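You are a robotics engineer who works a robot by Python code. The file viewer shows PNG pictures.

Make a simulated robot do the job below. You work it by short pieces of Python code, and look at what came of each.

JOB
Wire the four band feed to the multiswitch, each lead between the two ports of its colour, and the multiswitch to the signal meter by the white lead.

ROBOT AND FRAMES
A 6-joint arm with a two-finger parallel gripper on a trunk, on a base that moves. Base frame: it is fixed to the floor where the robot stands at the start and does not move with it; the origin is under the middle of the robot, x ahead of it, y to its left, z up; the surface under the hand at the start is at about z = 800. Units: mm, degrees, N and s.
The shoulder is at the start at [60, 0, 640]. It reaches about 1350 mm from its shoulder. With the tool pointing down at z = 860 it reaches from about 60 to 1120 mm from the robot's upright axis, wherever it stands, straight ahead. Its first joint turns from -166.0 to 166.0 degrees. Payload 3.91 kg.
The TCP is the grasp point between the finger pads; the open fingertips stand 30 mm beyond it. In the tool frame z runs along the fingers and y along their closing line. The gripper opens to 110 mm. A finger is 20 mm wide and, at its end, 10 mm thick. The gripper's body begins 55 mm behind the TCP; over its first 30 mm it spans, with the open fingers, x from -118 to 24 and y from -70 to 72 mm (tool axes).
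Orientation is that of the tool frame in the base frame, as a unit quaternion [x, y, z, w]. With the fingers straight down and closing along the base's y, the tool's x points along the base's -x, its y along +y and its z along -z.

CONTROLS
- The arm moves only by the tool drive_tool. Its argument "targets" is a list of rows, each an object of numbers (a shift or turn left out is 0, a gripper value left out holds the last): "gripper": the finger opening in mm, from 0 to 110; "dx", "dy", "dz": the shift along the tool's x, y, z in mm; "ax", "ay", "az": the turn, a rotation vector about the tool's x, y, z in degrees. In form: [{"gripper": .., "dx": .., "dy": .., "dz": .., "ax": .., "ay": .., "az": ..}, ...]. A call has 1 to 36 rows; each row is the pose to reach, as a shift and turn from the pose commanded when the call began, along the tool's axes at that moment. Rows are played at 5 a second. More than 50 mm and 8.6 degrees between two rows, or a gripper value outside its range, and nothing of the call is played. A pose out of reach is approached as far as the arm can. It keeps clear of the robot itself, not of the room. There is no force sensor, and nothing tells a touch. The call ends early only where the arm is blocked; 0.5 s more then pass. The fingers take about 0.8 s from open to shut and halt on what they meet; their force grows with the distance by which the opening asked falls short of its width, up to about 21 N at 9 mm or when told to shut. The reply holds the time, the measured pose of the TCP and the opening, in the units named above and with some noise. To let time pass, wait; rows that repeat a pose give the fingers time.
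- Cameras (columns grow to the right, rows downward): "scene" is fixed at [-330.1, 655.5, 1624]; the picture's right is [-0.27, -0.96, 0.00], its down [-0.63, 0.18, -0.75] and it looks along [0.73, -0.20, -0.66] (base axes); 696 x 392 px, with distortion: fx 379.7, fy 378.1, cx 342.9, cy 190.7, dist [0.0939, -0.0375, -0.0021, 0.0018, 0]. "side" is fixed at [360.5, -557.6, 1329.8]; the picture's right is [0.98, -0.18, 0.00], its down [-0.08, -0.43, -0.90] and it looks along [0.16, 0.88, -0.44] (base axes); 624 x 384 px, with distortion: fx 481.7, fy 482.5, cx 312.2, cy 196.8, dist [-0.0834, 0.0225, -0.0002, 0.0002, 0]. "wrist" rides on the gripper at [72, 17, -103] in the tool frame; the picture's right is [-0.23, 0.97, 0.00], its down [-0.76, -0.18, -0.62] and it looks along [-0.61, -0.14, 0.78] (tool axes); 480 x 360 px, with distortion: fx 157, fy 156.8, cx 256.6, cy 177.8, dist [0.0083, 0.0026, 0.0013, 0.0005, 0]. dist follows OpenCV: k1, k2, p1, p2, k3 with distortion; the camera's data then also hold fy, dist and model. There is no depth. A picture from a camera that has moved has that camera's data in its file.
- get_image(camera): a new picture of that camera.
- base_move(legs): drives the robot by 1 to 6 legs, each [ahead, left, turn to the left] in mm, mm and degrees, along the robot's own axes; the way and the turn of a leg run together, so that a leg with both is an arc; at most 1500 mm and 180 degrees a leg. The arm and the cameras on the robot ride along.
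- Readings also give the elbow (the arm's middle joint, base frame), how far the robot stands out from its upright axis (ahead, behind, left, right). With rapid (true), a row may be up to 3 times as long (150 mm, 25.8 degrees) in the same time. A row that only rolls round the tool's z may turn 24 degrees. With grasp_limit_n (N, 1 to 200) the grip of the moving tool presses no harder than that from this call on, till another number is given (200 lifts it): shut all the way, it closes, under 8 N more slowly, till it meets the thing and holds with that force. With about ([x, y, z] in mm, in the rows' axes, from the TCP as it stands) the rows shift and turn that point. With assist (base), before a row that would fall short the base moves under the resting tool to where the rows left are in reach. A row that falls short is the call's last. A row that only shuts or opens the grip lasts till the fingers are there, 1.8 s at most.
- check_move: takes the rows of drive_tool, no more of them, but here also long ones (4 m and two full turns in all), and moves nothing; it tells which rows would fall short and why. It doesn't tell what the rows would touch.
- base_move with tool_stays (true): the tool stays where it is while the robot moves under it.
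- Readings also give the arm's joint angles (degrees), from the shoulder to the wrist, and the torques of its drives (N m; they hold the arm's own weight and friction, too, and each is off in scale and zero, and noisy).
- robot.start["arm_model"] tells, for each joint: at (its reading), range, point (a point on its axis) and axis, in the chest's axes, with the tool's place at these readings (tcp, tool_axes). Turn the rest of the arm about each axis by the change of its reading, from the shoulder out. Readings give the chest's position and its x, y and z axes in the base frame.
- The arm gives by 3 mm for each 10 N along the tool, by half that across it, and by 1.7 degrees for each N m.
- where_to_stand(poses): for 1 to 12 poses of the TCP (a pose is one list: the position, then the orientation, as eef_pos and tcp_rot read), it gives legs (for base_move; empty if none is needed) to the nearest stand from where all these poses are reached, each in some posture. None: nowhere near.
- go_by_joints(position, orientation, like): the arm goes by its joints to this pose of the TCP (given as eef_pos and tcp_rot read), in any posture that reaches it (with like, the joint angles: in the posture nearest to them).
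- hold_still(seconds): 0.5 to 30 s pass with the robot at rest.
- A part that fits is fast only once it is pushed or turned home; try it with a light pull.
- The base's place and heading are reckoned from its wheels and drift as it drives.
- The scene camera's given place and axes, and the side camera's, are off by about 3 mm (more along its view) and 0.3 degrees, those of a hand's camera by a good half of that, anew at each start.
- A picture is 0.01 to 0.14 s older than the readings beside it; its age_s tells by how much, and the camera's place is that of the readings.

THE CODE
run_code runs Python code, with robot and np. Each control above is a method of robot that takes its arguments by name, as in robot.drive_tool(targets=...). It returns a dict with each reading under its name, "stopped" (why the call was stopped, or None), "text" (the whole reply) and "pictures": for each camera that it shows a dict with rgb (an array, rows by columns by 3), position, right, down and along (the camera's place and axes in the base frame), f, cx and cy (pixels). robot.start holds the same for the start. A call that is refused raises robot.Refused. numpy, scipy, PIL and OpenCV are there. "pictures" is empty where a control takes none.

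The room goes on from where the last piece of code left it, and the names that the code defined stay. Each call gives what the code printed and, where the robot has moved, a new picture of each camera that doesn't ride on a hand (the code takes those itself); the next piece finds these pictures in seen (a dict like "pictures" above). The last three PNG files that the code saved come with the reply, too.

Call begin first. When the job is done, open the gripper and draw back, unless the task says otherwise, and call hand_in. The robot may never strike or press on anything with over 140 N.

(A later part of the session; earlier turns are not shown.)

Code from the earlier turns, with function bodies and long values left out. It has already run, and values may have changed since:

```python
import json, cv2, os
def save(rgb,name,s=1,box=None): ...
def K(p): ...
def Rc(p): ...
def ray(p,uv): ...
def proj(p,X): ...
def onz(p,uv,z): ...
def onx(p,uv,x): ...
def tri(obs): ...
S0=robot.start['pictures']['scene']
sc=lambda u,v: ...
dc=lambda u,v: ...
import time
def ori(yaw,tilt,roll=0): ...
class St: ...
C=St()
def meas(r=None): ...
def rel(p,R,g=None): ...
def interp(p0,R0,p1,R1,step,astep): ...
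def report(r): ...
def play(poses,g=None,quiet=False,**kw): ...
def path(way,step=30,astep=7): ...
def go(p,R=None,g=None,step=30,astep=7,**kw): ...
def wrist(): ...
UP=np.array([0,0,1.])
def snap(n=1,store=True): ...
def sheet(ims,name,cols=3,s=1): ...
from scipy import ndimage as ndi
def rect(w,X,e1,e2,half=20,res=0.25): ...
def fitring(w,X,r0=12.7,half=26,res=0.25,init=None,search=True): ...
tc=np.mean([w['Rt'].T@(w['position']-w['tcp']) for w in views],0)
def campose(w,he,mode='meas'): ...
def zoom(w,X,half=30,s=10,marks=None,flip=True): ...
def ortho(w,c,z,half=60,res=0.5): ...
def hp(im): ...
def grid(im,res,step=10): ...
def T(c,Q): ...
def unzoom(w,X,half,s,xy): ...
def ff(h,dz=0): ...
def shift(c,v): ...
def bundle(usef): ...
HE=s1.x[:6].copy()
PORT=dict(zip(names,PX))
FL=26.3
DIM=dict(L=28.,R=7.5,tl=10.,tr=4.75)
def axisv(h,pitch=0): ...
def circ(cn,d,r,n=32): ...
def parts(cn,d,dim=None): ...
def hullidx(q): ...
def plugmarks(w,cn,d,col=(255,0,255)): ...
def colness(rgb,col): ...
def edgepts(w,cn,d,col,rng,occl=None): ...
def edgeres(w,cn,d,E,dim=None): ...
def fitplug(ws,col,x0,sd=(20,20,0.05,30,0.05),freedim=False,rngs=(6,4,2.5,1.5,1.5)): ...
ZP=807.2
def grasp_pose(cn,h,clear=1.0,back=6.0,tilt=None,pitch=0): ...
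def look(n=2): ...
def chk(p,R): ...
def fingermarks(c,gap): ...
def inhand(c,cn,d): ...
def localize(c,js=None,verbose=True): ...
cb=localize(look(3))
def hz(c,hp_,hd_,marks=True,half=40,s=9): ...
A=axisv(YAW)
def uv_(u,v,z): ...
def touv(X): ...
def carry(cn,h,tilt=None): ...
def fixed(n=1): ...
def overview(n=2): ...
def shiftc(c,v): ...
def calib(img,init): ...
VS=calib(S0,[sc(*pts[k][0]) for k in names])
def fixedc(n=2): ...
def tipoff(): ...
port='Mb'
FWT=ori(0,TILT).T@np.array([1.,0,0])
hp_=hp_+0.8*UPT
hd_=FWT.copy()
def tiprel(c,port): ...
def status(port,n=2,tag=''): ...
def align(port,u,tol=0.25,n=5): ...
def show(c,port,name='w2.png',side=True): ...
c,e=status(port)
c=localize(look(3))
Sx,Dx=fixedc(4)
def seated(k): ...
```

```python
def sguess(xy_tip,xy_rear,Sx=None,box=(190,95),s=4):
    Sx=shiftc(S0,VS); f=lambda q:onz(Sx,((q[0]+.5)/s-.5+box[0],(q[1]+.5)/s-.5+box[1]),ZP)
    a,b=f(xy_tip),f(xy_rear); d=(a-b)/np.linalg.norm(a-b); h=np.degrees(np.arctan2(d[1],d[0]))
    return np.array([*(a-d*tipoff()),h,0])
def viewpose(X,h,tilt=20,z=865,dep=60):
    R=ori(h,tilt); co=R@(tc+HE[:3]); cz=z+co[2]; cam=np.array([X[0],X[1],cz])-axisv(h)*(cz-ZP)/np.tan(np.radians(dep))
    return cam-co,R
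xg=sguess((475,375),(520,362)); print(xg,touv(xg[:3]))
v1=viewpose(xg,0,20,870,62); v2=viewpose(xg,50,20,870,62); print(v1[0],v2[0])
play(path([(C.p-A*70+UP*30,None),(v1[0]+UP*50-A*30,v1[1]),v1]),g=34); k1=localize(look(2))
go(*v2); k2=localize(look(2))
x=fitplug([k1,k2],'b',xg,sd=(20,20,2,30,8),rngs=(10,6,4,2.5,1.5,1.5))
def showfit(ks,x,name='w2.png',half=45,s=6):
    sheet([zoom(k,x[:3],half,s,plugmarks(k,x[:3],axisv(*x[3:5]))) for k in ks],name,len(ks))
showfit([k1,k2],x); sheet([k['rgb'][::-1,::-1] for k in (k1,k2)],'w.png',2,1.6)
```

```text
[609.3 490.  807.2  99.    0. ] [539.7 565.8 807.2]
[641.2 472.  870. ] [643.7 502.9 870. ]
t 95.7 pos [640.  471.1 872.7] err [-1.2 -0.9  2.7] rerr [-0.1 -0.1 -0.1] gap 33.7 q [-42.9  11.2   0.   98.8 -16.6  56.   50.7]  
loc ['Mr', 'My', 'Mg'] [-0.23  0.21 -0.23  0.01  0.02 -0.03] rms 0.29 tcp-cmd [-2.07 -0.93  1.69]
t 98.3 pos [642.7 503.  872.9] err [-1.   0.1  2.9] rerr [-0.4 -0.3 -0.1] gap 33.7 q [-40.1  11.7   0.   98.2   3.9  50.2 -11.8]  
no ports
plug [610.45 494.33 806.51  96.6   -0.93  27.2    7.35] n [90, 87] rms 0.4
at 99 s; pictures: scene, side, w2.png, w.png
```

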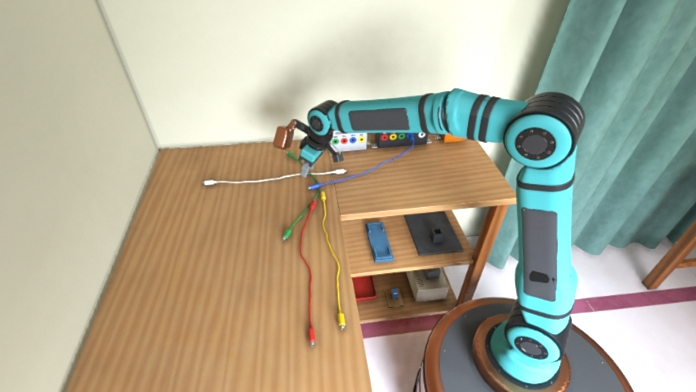

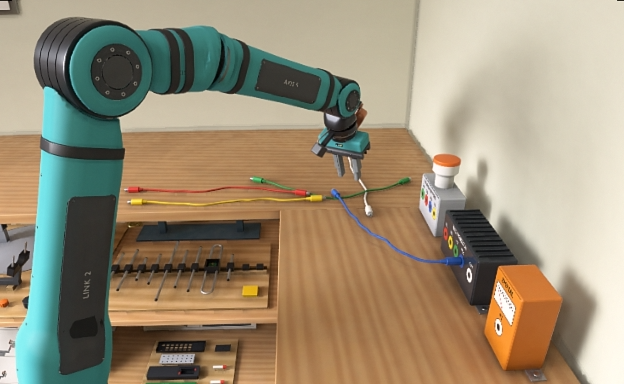

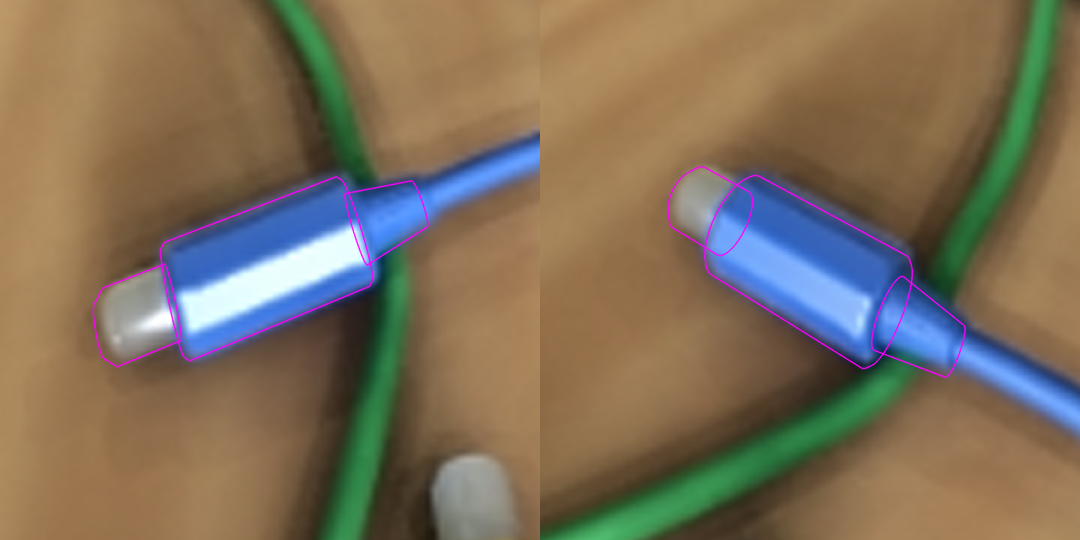

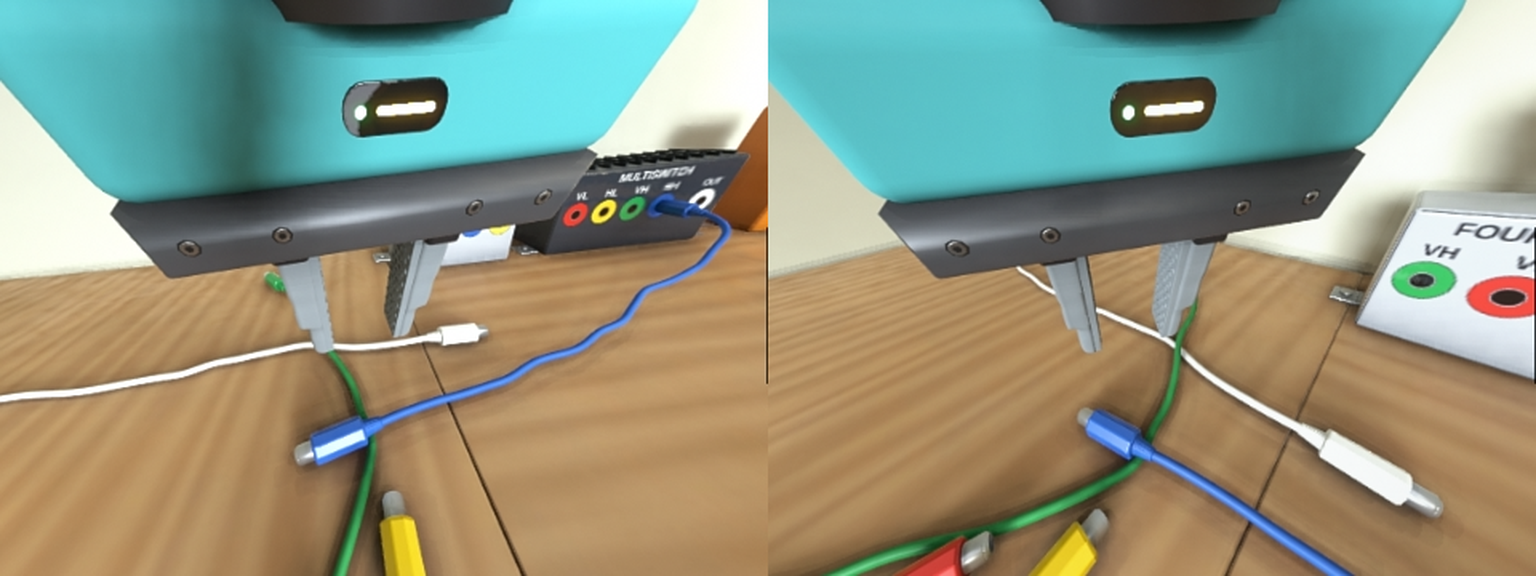

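```python
def topview(k,x,gap=24,back=6,half=45,res=0.15):
    d=axisv(x[3]); l=np.cross(UP,d); im=np.ascontiguousarray(rect(k,np.array([x[0],x[1],804.]),-l,-d,half,res).astype(np.uint8)); n=(im.shape[0]-1)/2
    for sg in (1,-1):
        cv2.rectangle(im,(int(n+sg*gap/2/res),int(n+(back+4)/res)),(int(n+sg*(gap/2+10)/res),int(n+(back-6)/res)),(255,0,0),1)
    return im
save(topview(k1,x,23,5.5),'w.png')
gp,gR=grasp_pose(np.array([x[0],x[1],ZP]),x[3],clear=0,back=5.5)
P=path([(gp+UP*50,gR),(gp+UP*30,gR)]); print(robot.check_move(targets=[rel(*a) for a in P])['text'])
play(P,g=24); k3=localize(look(2)); print(k3['tcp']-C.p)
x3=fitplug([k1,k2,k3],'b',x[:5],sd=(20,20,0.5,30,2),rngs=(2.5,1.5,1.5))
showfit([k1,k2,k3],x3)
```

```text
every row is in reach
t 101.2 pos [611.  480.7 860.4] err [-1.1  1.   3.6] rerr [-0.2 -0.2 -0.3] gap 23.7 q [-31.7  10.1   0.  105.6  45.5  54.5 -89.1]  
no ports
[-0.1 -0.2  4. ]
plug [610.06 494.26 807.16  97.71   0.46  27.2    7.35] n [91, 88, 46] rms 0.42
at 102 s; pictures: scene, side, w.png, w2.png
```

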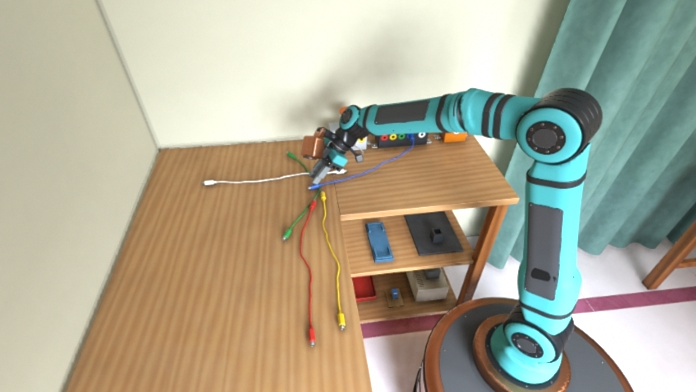

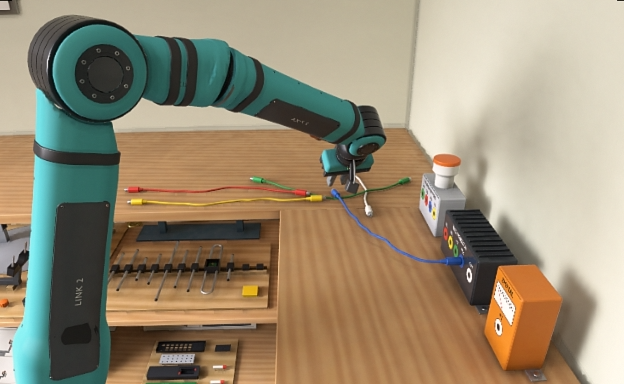

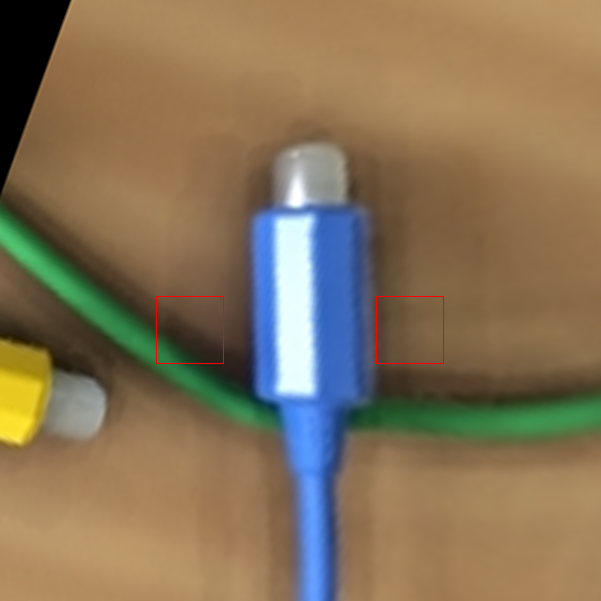

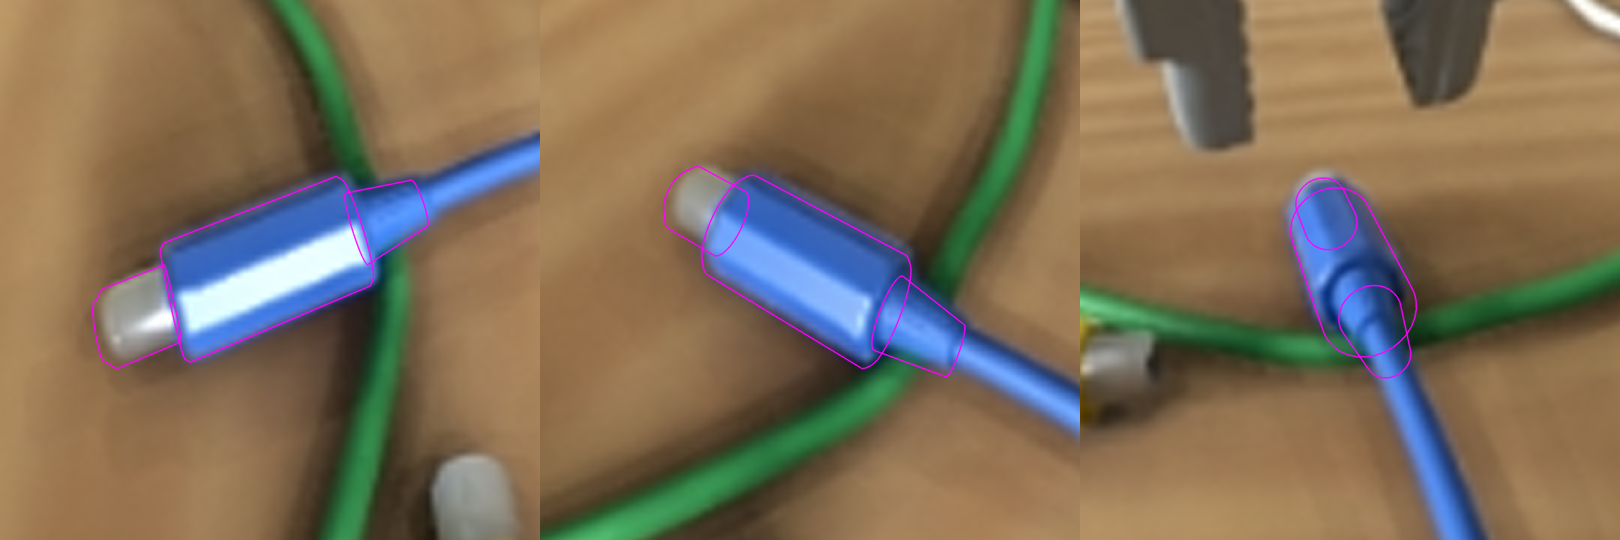

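```python
x3=fitplug([k1,k2,k3],'b',[610.3,494.3,808.3,97,-4],sd=(20,20,3,30,10),rngs=(2.5,1.5,1.5,1.5))
Sx,Dx=fixedc(4)
showfit([k1,k2,k3],x3,half=30,s=9)
sheet([zoom(k,x3[:3],30,9) for k in (k1,k2,k3)],'w.png',3)
```

```text
plug [609.94 494.2  807.42  97.82   0.5   27.2    7.35] n [91, 88, 48] rms 0.43
at 102 s; pictures: w2.png, w.png
```

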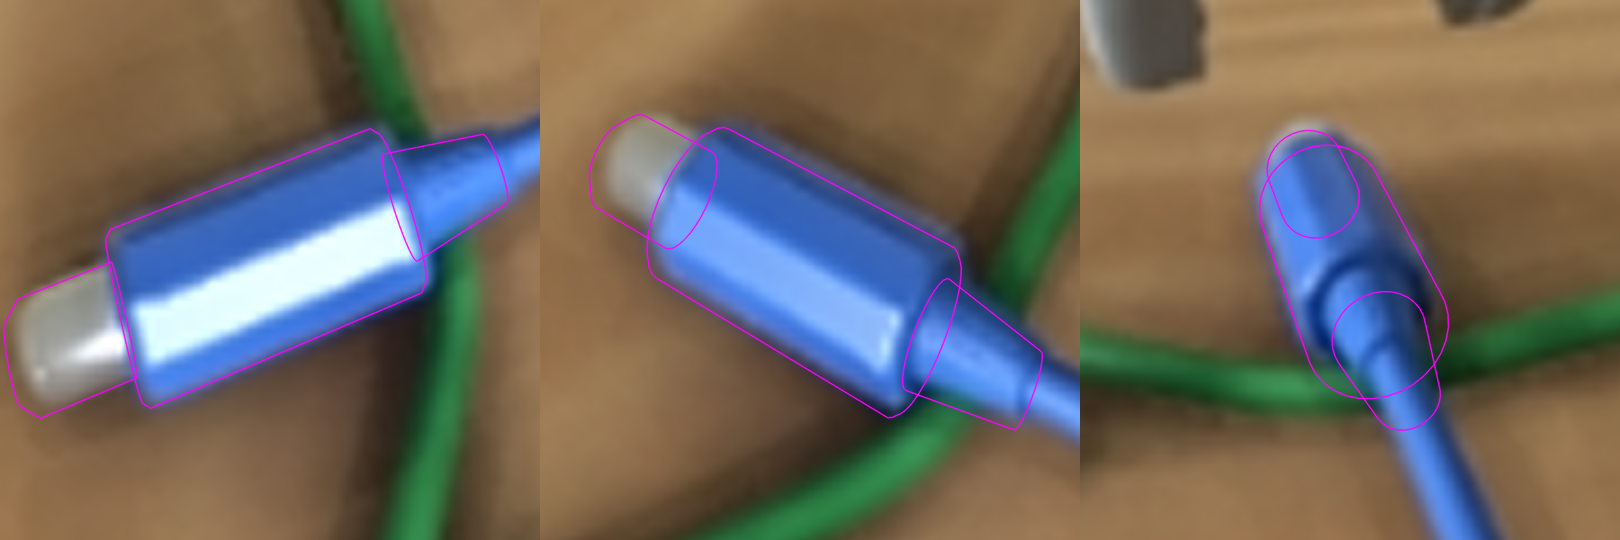

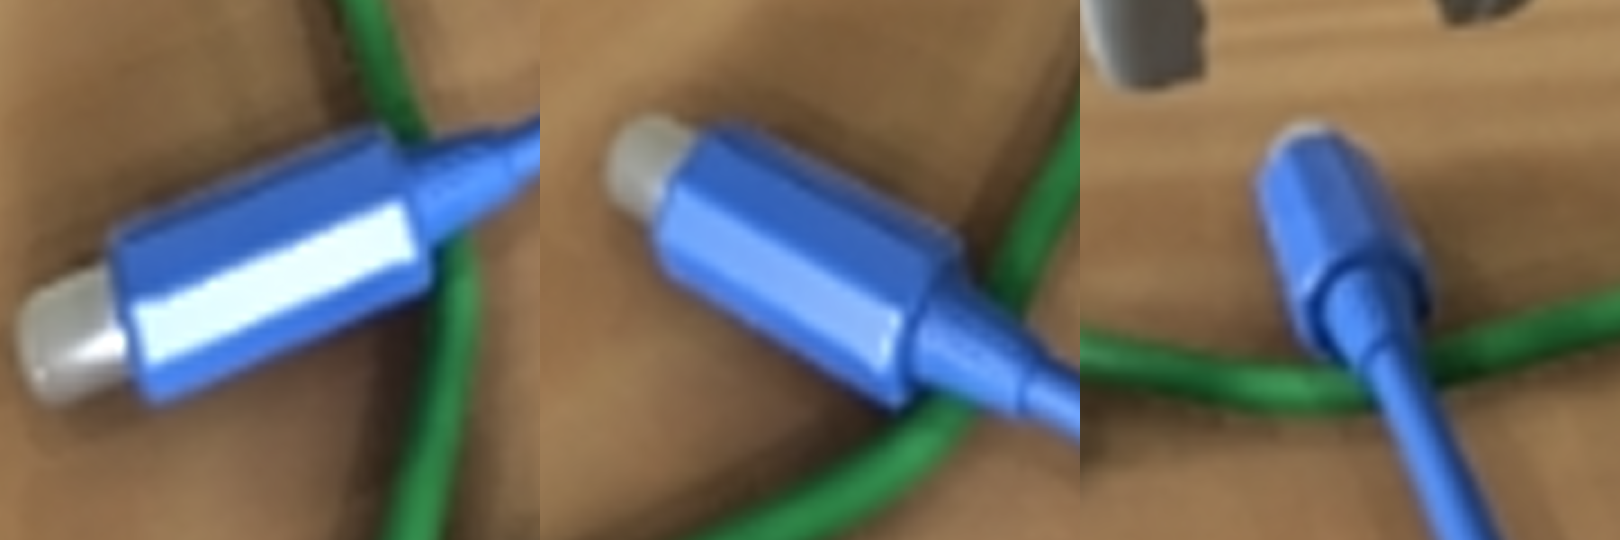

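```python
def descend(x,clear=2.0,back=6.0,steps=(14,8,4),tilt=None,zc=None):
    gp,gR=grasp_pose(np.array([x[0],x[1],zc or ZP]),x[3],clear=clear,back=back,tilt=tilt)
    offs=[meas()[0]-C.p+[0.5,0,-0.2]]
    for s_ in list(steps)+[0]:
        go(gp+UP*s_-np.mean(offs,0),gR,step=8,quiet=True); c=look(1 if s_ else 3)
        offs+= [c['tcp']-C.p, meas()[0]-C.p+[0.5,0,-0.2]]
        print(s_,'cam',offs[-2],'tcp',offs[-1],'tau',c['tau'][[0,1,3,5]])
    c=shift(c,np.r_[C.p+np.mean(offs[-6:],0)-c['tcp'],0,0,0])
    print('corner',T(c,[10,0,FL])[0],'inhand',inhand(c,np.array([x[0],x[1],zc or ZP]),axisv(x[3]))[0])
    return c
REF=dict(hp=hp_.copy(),img=cb)
xq=[610.2,494.3,ZP,97.2,0]
c=descend(xq,clear=2.2,back=5.8)
def refmarks(c,hp=None,hd=None):
    cn=T(c,REF['hp'] if hp is None else hp)[0]; d=c['Rt']@(FWT if hd is None else hd)
    return plugmarks(c,cn,d)+[(circ(cn-d*DIM['L']/2,d,DIM['R']),(255,255,0),1)]
def hview(c,marks=True,hp=None,hd=None,half=25,s=12,gamma=0.8):
    c=dict(c); c['rgb']=255*(np.clip(c['rgb'],0,255)/255)**gamma
    return zoom(c,T(c,REF['hp'])[0],half,s,refmarks(c,hp,hd) if marks else None)
sheet([hview(c,False),hview(c),hview(cb,False),hview(cb)],'w2.png',2)
```

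```text
14 cam [ 1.2 -2.3  2.4] tcp [ 1.1 -1.1  2.1] tau [  2.8 -46.9 -11.2  -0. ]
8 cam [ 0.4 -0.3  1.8] tcp [-1.4  0.1  2.3] tau [  2.7 -46.9 -11.   -0.1]
4 cam [ 0.4 -0.6  2.5] tcp [0.6 0.4 2.4] tau [  2.7 -46.8 -11.3  -0.1]
0 cam [ 0.4 -1.9  4.3] tcp [-0.1  1.5  2.5] tau [  2.8 -42.8  -9.    0. ]
corner [610.7 488.8 802.6] inhand [ 2.8 -0.1 26.4]
at 107 s; pictures: scene, side, w2.png
```

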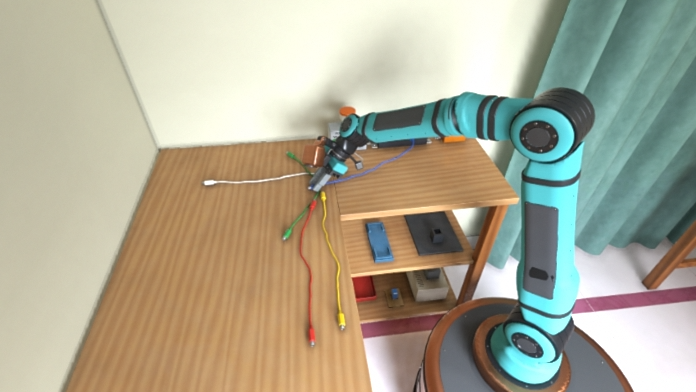

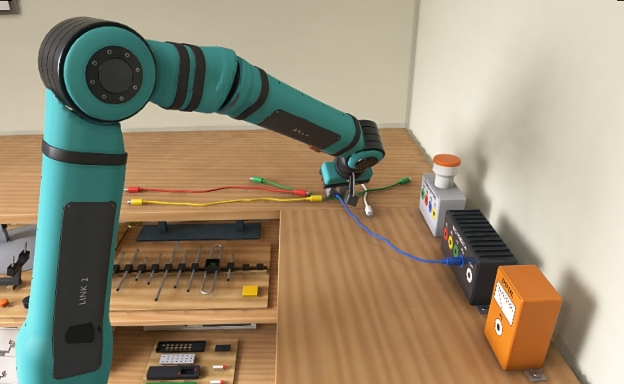

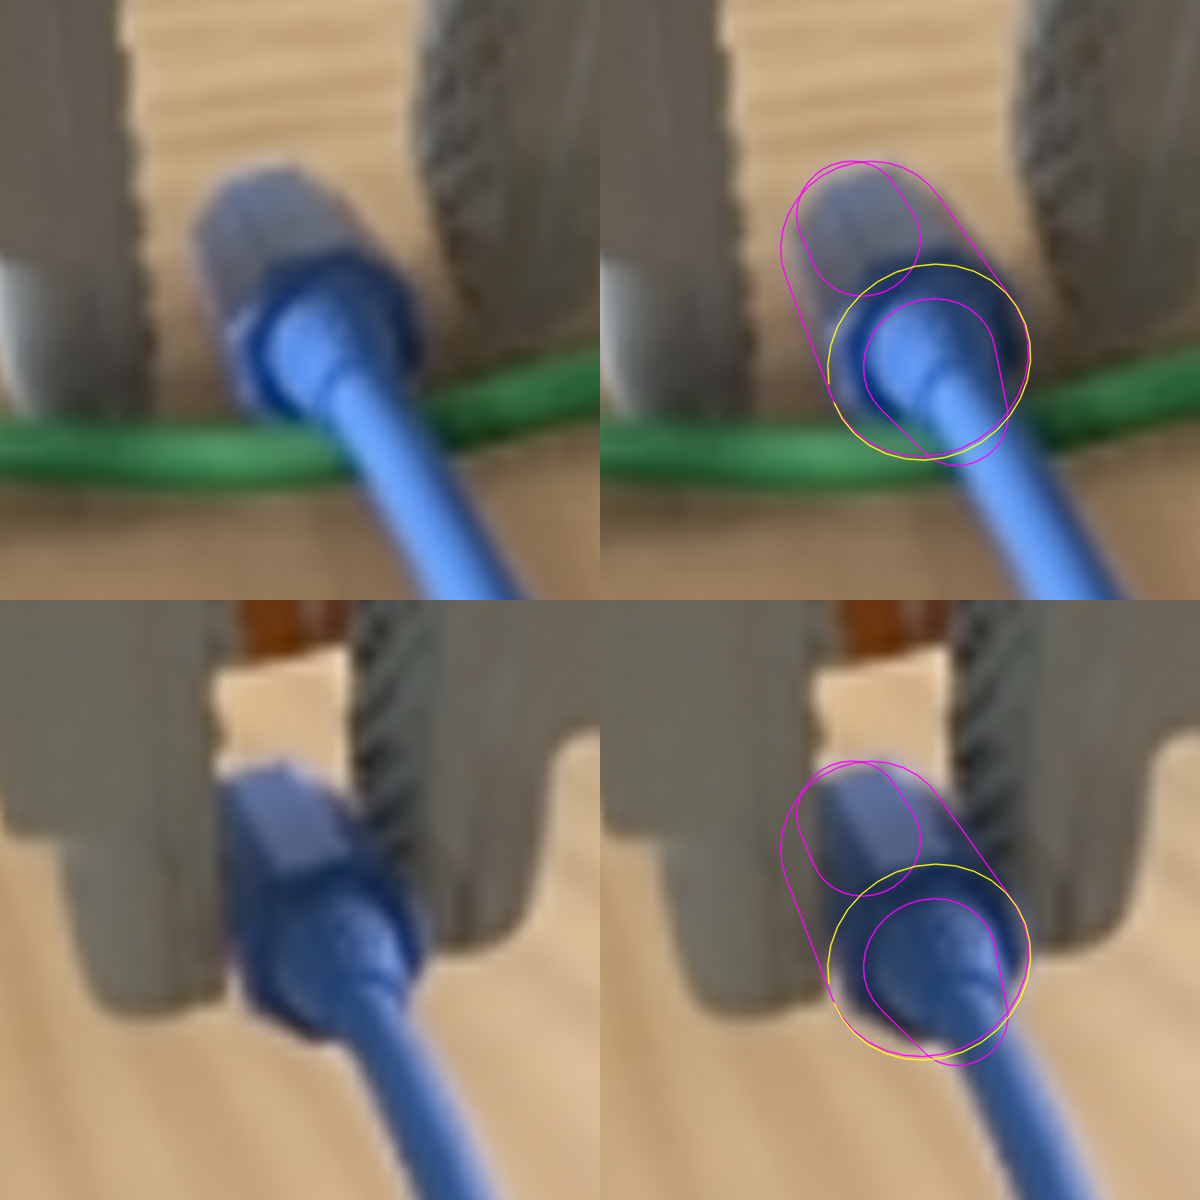

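```python
go(C.p+UP*1.0,None,quiet=True); c=look(1); print(c['tau'])
play([(C.p,C.R)],g=0); cg=look(2)
go(C.p+UP*35-axisv(97)*10,None,step=8); ca=look(3)
sheet([hview(ca,False),hview(ca),hview(cg,False),hview(cg)],'w2.png',2)
save(ca['rgb'][::-1,::-1],'w.png',2)
```

```text
[  3.6 -44.9   0.7 -10.3  -0.   -0.2   0.4]
t 108.5 pos [611.2 481.3 829. ] err [-0.6  1.6  1.4] rerr [-0.1  0.2 -0.3] gap 12.8 q [-31.7  11.3   0.  107.4  47.   52.9 -91.9]  
t 110.4 pos [613.4 470.1 863.1] err [0.3 0.3 0.5] rerr [-0.1  0.2 -0.2] gap 0.4 q [-30.8   9.7   0.  105.7  45.2  55.7 -89.6]
at 111 s; pictures: scene, side, w2.png, w.png
```

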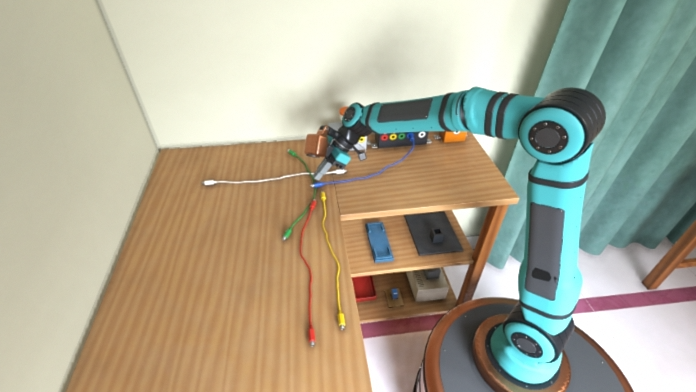

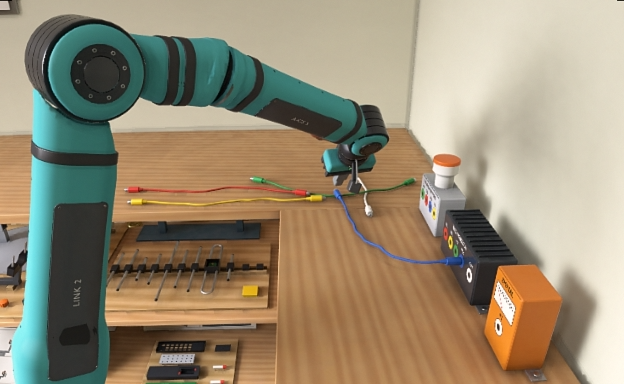

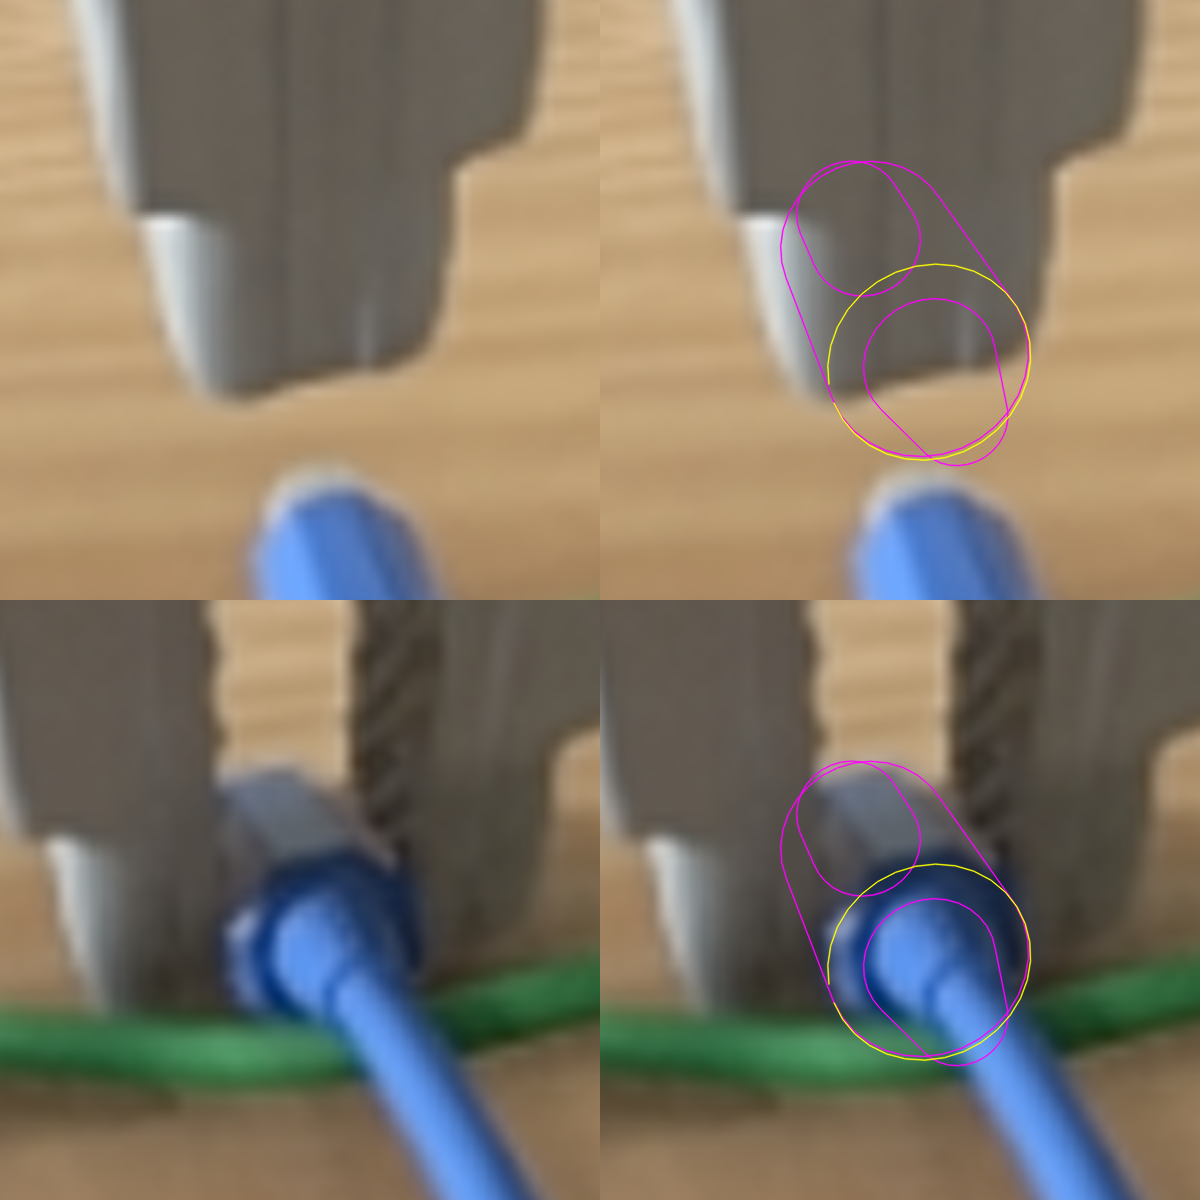

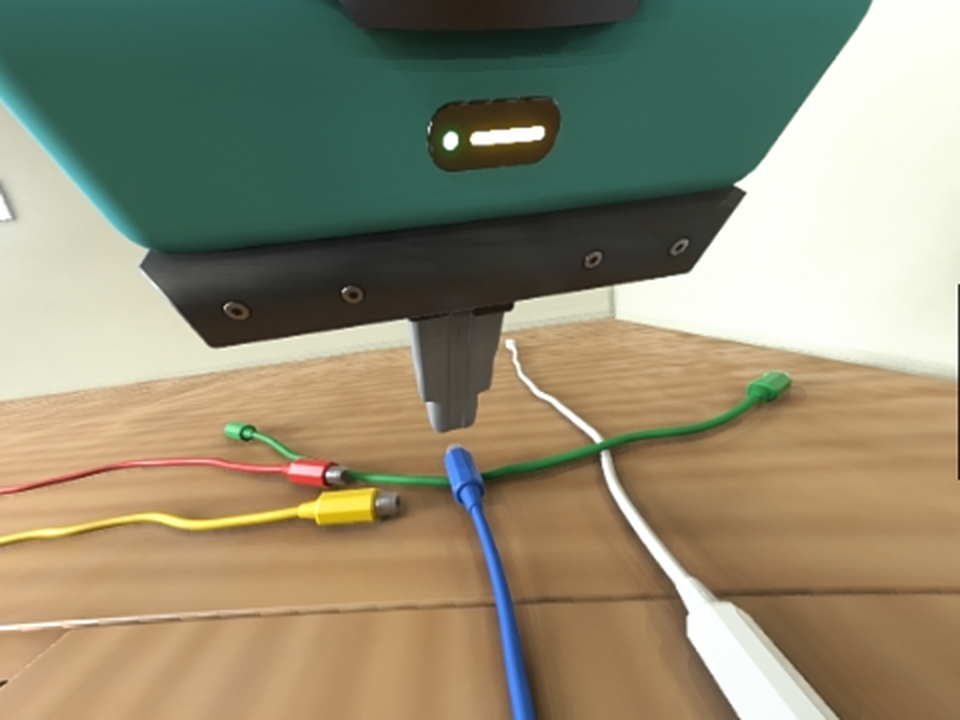

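```python
play([(C.p,C.R)],g=26,quiet=True)
k3=look(2)
xg=np.array([616,485,ZP,97,0])
v1=viewpose(xg,10,20,868,58); v2=viewpose(xg,50,25,865,50)
go(*v2,quiet=True); k2=localize(look(2))
go(*v1,quiet=True); k1=localize(look(2))
x=fitplug([k1,k2],'b',xg,sd=(20,20,2,30,8),rngs=(10,6,4,2.5,1.5,1.5))
showfit([k1,k2,k3],x,half=35,s=8); sheet([k['rgb'][::-1,::-1] for k in (k1,k2)],'w.png',2,1.6)
save(topview(k1,x,23,5.5),'w3.png')
```

```text
loc ['Fr'] [-0.12 -1.04  0.47 -0.03 -0.02 -0.06] rms 0.08 tcp-cmd [ 0.66 -1.07  1.53]
loc ['Mr', 'My', 'Mg'] [-0.33  0.51 -0.66  0.02  0.05 -0.02] rms 0.41 tcp-cmd [-0.32 -0.42  1.25]
plug [613.86 482.21 809.48  94.47   2.06  27.2    7.35] n [90, 82] rms 0.315
at 117 s; pictures: scene, side, w2.png, w.png, w3.png
```

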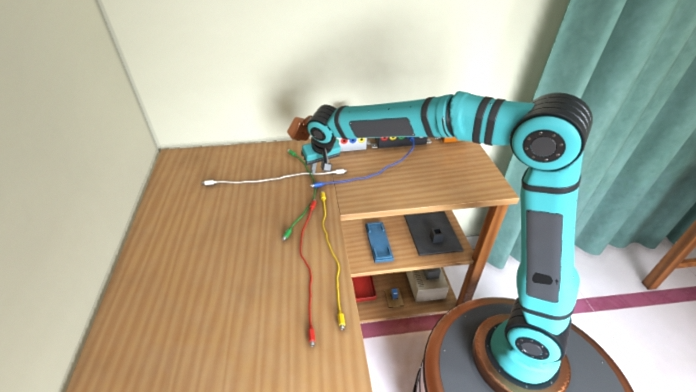

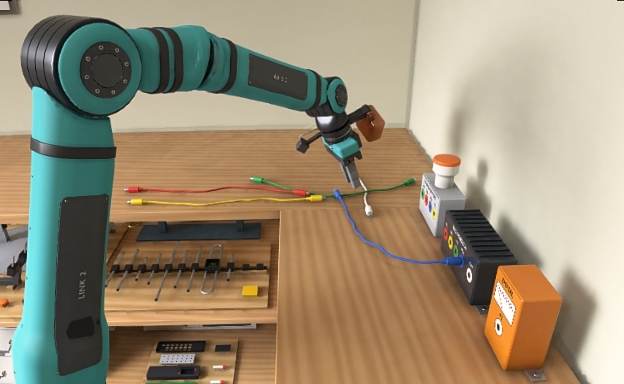

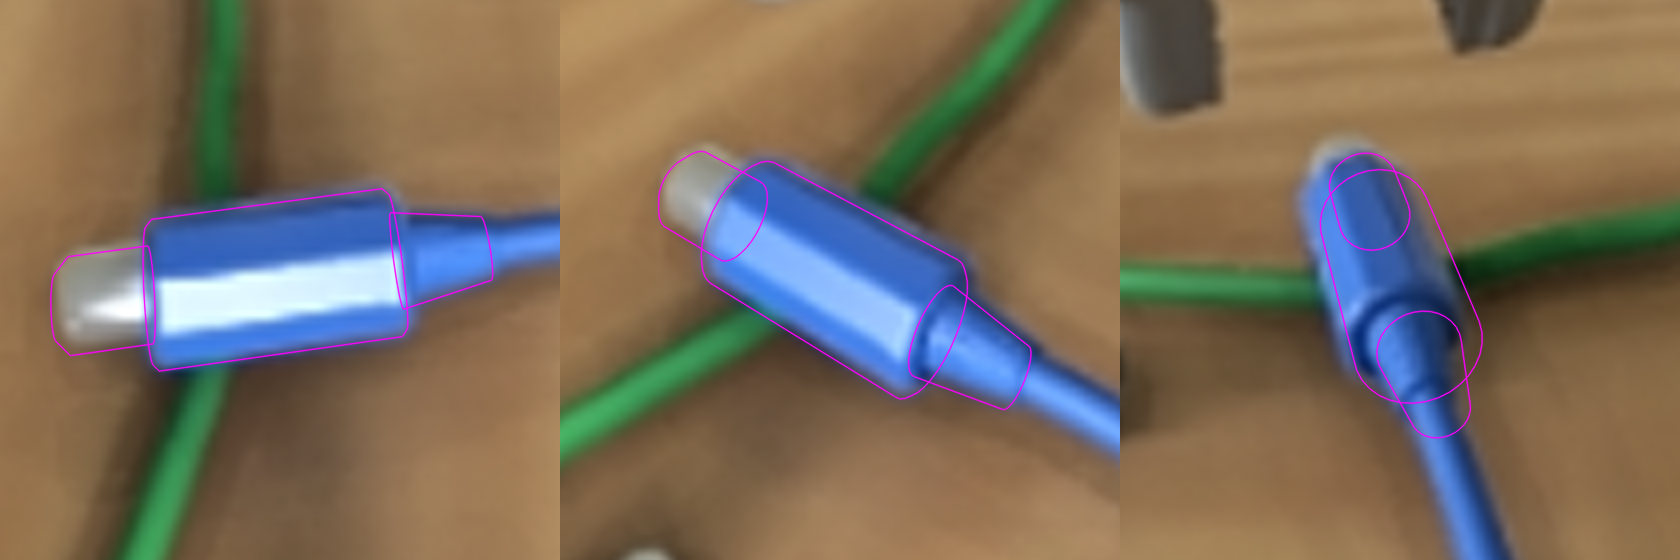

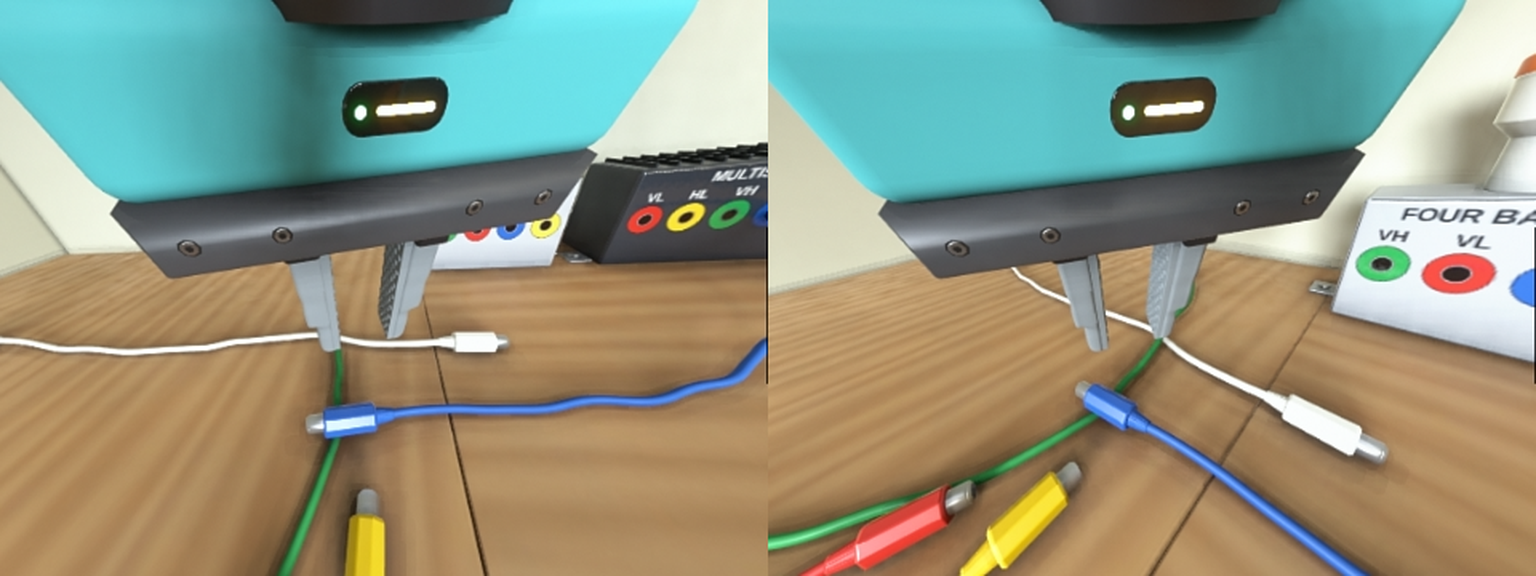

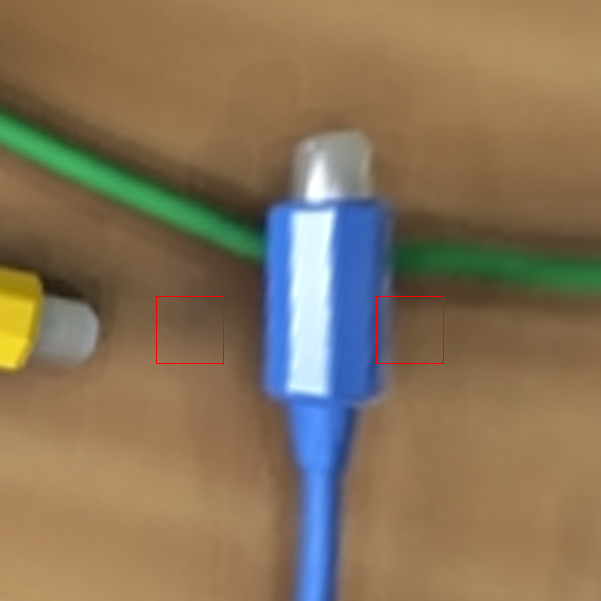

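```python
x=fitplug([k1,k2,k3],'b',[612.5,482,811.5,95,3],sd=(20,20,4,30,10),rngs=(3,2.5,1.5,1.5))
showfit([k1,k2,k3],x,half=30,s=9)
Sx,Dx=fixedc(3)
```

```text
plug [611.68 481.2  813.08  94.23  -1.71  27.2    7.35] n [92, 76, 57] rms 0.38
at 117 s; pictures: w2.png
```

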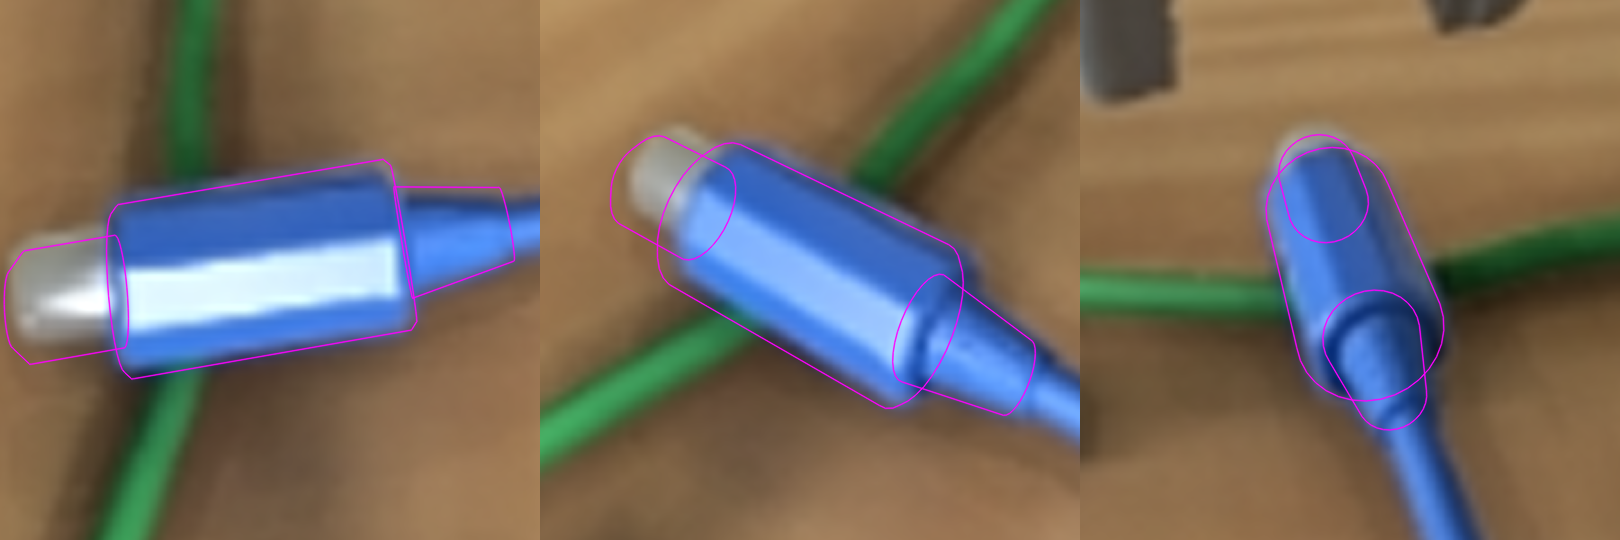

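```python
def frame(d):
    e1=np.cross(UP,d); e1/=np.linalg.norm(e1); return e1,np.cross(d,e1)
GE=dict(L=27.2,Rv=7.6,tl=10.,tr=4.7,r1=4.8,r2=3.1,rl=10.,ch=0.7)
def plugfaces(cn,d,roll,G=None,e=None):
    G=G or GE; e1,e2=e if e is not None else frame(d); L=G['L']/2; F=[]
    def ringp(s_,r,n,ph): 
        t=ph+np.arange(n)*2*np.pi/n; return cn+d*s_+r*(np.outer(np.cos(t),e1)+np.outer(np.sin(t),e2))
    def solid(prof,n,ph,grp,capid):
        R=[ringp(s_,r,n,ph) for s_,r in prof]; fs=[]
        for a in range(len(R)-1):
            for i in range(n): fs.append((np.array([R[a][i],R[a][(i+1)%n],R[a+1][(i+1)%n],R[a+1][i]]),grp(a,i)))
        fs.append((R[0][::-1],capid[0])); fs.append((R[-1],capid[1])); return fs
    ph=np.radians(22.5+roll); ch=G['ch']
    body=solid([(-L,G['Rv']-ch),(-L+ch,G['Rv']),(L-ch,G['Rv']),(L,G['Rv']-ch)],8,ph,lambda a,i:('b',i) if a else ('c',i),[('br',0),('bf',0)])
    tip=solid([(L,G['tr']),(L+G['tl']-1.5,G['tr']),(L+G['tl'],G['tr']-1.3)],16,0,lambda a,i:('t',i//2),[('t',8),('t',9)])
    rl=solid([(-L-G['rl'],G['r2']),(-L,G['r1'])],16,0,lambda a,i:('r',i//2),[('rr',0),('r',9)])
    return [(cn+d*(L+5),tip),(cn,body),(cn-d*(L+5),rl)]
SS=5
def render(w,box,solids,extra=None):
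    x0,y0,x1,y1=box; H,Wd=(y1-y0)*SS,(x1-x0)*SS; lab=np.zeros((H,Wd),np.int32); ids={}
    cam=w['position']; polys=[]
    for cen,fs in solids:
        for P,g in fs:
            n=np.cross(P[1]-P[0],P[2]-P[1])
            if n@(cam-P[0])>0: polys.append((P,g))
    allp=proj(w,np.vstack([P for P,g in polys])); k=0
    for P,g in polys:
        q=allp[k:k+len(P)]; k+=len(P); q=((q-[x0,y0]+.5)*SS-.5)
        cv2.fillConvexPoly(lab,np.round(q*256).astype(np.int32),ids.setdefault(g,len(ids)+1),8,8)
    return lab,ids
def cover(lab,n,sig=0.55):
    H,Wd=lab.shape[0]//SS,lab.shape[1]//SS; yy,xx=np.indices(lab.shape)
    M=np.bincount((((yy//SS)*Wd+xx//SS)*(n+1)+lab).ravel(),minlength=H*Wd*(n+1)).reshape(H,Wd,n+1).astype(np.float32)/SS**2
    return ndi.gaussian_filter(M,(sig,sig,0))
YM=np.array([[.299,.587,.114],[-.169,-.331,.5],[.5,-.419,-.081]])
def order(w,sol,d,cn):
    return sol if (w['position']-cn)@d<0 else sol[::-1]
class PV:
    def __init__(s,w,cn,d,roll=0,pre=None,post=None,sig=1.6):
        s.w=w; s.pre=pre or []; s.post=post or []
        q=proj(w,np.vstack(parts(cn,d))); lo=np.floor(q.min(0)).astype(int)-7; hi=np.ceil(q.max(0)).astype(int)+8
        s.box=(max(lo[0],0),max(lo[1],0),min(hi[0],480),min(hi[1],360)); x0,y0,x1,y1=s.box
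        s.I=(np.asarray(w['rgb'],np.float32)[y0:y1,x0:x1]@YM.T); s.reset(cn,d,roll,sig)
    def sol(s,cn,d,roll,G=None):
        so=order(s.w,plugfaces(cn,d,roll,G),d,cn)
        if s.pre or s.post: return s.pre+so[:2]+s.post+so[2:]
        return so
    def reset(s,cn,d,roll,sig=1.6,G=None):
        lab,ids=render(s.w,s.box,s.sol(cn,d,roll,G)); M=cover(lab,len(ids))
        out=ndi.binary_erosion(M[...,0]>0.97,iterations=1,border_value=1).astype(float)+1e-6
        s.B=np.stack([(ndi.gaussian_filter(s.I[...,c]*out,sig)+1e-3*ndi.gaussian_filter(s.I[...,c]*out,6))/(ndi.gaussian_filter(out,sig)+1e-3*ndi.gaussian_filter(out,6)) for c in range(3)],2)
        pl=M[...,[v for k,v in ids.items() if k[0] in('b','c','br','bf','t','r','rr')]].sum(2)
        s.mask=ndi.binary_dilation(pl>0.5,iterations=2)
        cab=np.zeros(s.mask.shape,np.uint8); q=proj(s.w,np.vstack([circ(cn-d*(GE['L']/2+GE['rl']+a),d,r) for a,r in [(1,2.6),(14,5.5)]]))-s.box[:2]
        cv2.fillConvexPoly(cab,np.round(cv2.convexHull(q.astype(np.float32))).astype(np.int32),1); s.mask&=(cab==0)
    def res(s,cn,d,roll,G=None,img=False):
        lab,ids=render(s.w,s.box,s.sol(cn,d,roll,G)); M=cover(lab,len(ids)); M2=ndi.gaussian_filter(M,(0.9,0.9,0)); out=[];P=[]
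        for c,(Mm,wt) in enumerate([(M,1),(M2,1),(M2,1)]):
            Am=Mm[s.mask][:,1:]; y=s.I[...,c][s.mask]-Mm[...,0][s.mask]*s.B[...,c][s.mask]; mu=np.median(s.I[...,c][s.mask])
            co=np.linalg.solve(Am.T@Am+0.05*np.eye(Am.shape[1]),Am.T@y+0.05*mu); out.append(wt*(y-Am@co)); P.append(Mm[...,1:]@co+Mm[...,0]*s.B[...,c])
        if img: return (np.stack(P,2)@np.linalg.inv(YM).T).clip(0,255),(s.I@np.linalg.inv(YM).T).clip(0,255)
        r=np.concatenate(out)/8; return np.sign(r)*np.sqrt(2*(np.sqrt(1+r*r)-1))*0.35
def gn(f,x,h,iters=6):
    x=np.array(x,float); r=f(x); h=np.array(h,float)
    for it in range(iters):
        J=np.array([(f(x+np.eye(len(x))[i]*h[i])-f(x-np.eye(len(x))[i]*h[i]))/(2*h[i]) for i in range(len(x))]).T
        dx=-np.linalg.lstsq(J,r,rcond=None)[0]; best=None
        for a in (2.5,1.5,1,.5):
            r2=f(x+a*dx)
            if r2@r2<r@r and (best is None or r2@r2<best[1]@best[1]): best=(a,r2)
        if best is None: break
        x=x+best[0]*dx; r=best[1]
    return x,r,J
def fit2(ws,x0,zsd=3,psd=8,outer=3,osd=0.6):
    n=len(ws); x0=np.r_[x0[:5],0 if len(x0)!=6 else x0[5]]; v=np.r_[x0,np.zeros(3*n)]
    for o in range(outer):
        pv=[PV(w,v[:3]+v[6+3*i:9+3*i],axisv(*v[3:5]),v[5]) for i,w in enumerate(ws)]; cache={}
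        def one(i,v):
            key=(i,tuple(np.r_[v[:3]+v[6+3*i:9+3*i],v[3:6]].round(5)))
            if key not in cache: cache[key]=pv[i].res(v[:3]+v[6+3*i:9+3*i],axisv(*v[3:5]),v[5])
            return cache[key]
        f=lambda v:np.r_[np.concatenate([one(i,v) for i in range(n)]),(v[2]-x0[2])/zsd,(v[4]-x0[4])/psd,(v[5]-x0[5])/15,v[6:]/osd]
        v,r,J=gn(f,v,[.3,.3,.3,1,1,3]+[.3]*(3*n),3)
    with np.printoptions(precision=2): print('fit2',v[:6],'sd',np.sqrt(np.diag(np.linalg.inv(J.T@J)))[:6],'offs',v[6:],'cost',(r@r).round(0))
    ims=[]
    for i in range(n):
        a,b=pv[i].res(v[:3]+v[6+3*i:9+3*i],axisv(*v[3:5]),v[5],img=True)
        ims.append([cv2.resize(np.pad(z,((0,max(0,80-z.shape[0])),(0,max(0,80-z.shape[1])),(0,0)))[:80,:80][::-1,::-1].astype(np.float32),None,fx=6,fy=6,interpolation=cv2.INTER_CUBIC).clip(0,255) for z in (b,a)])
    return v,[i[0] for i in ims]+[i[1] for i in ims]
t0=time.time()
v,ims=fit2([k1,k2,k3],[612.8,482,811,94.5,4]); print(time.time()-t0)
sheet(ims,'w2.png',3)
```

```text
fit2 [613.94 482.3  810.12  96.31   6.13  -4.63] sd [0.35 0.41 0.4  0.21 0.33 0.46] offs [ 0.78 -0.31 -0.89  0.9  -0.46 -0.25 -1.68  0.77  1.11] cost 415.0
6.441636085510254
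at 117 s; pictures: w2.png
```

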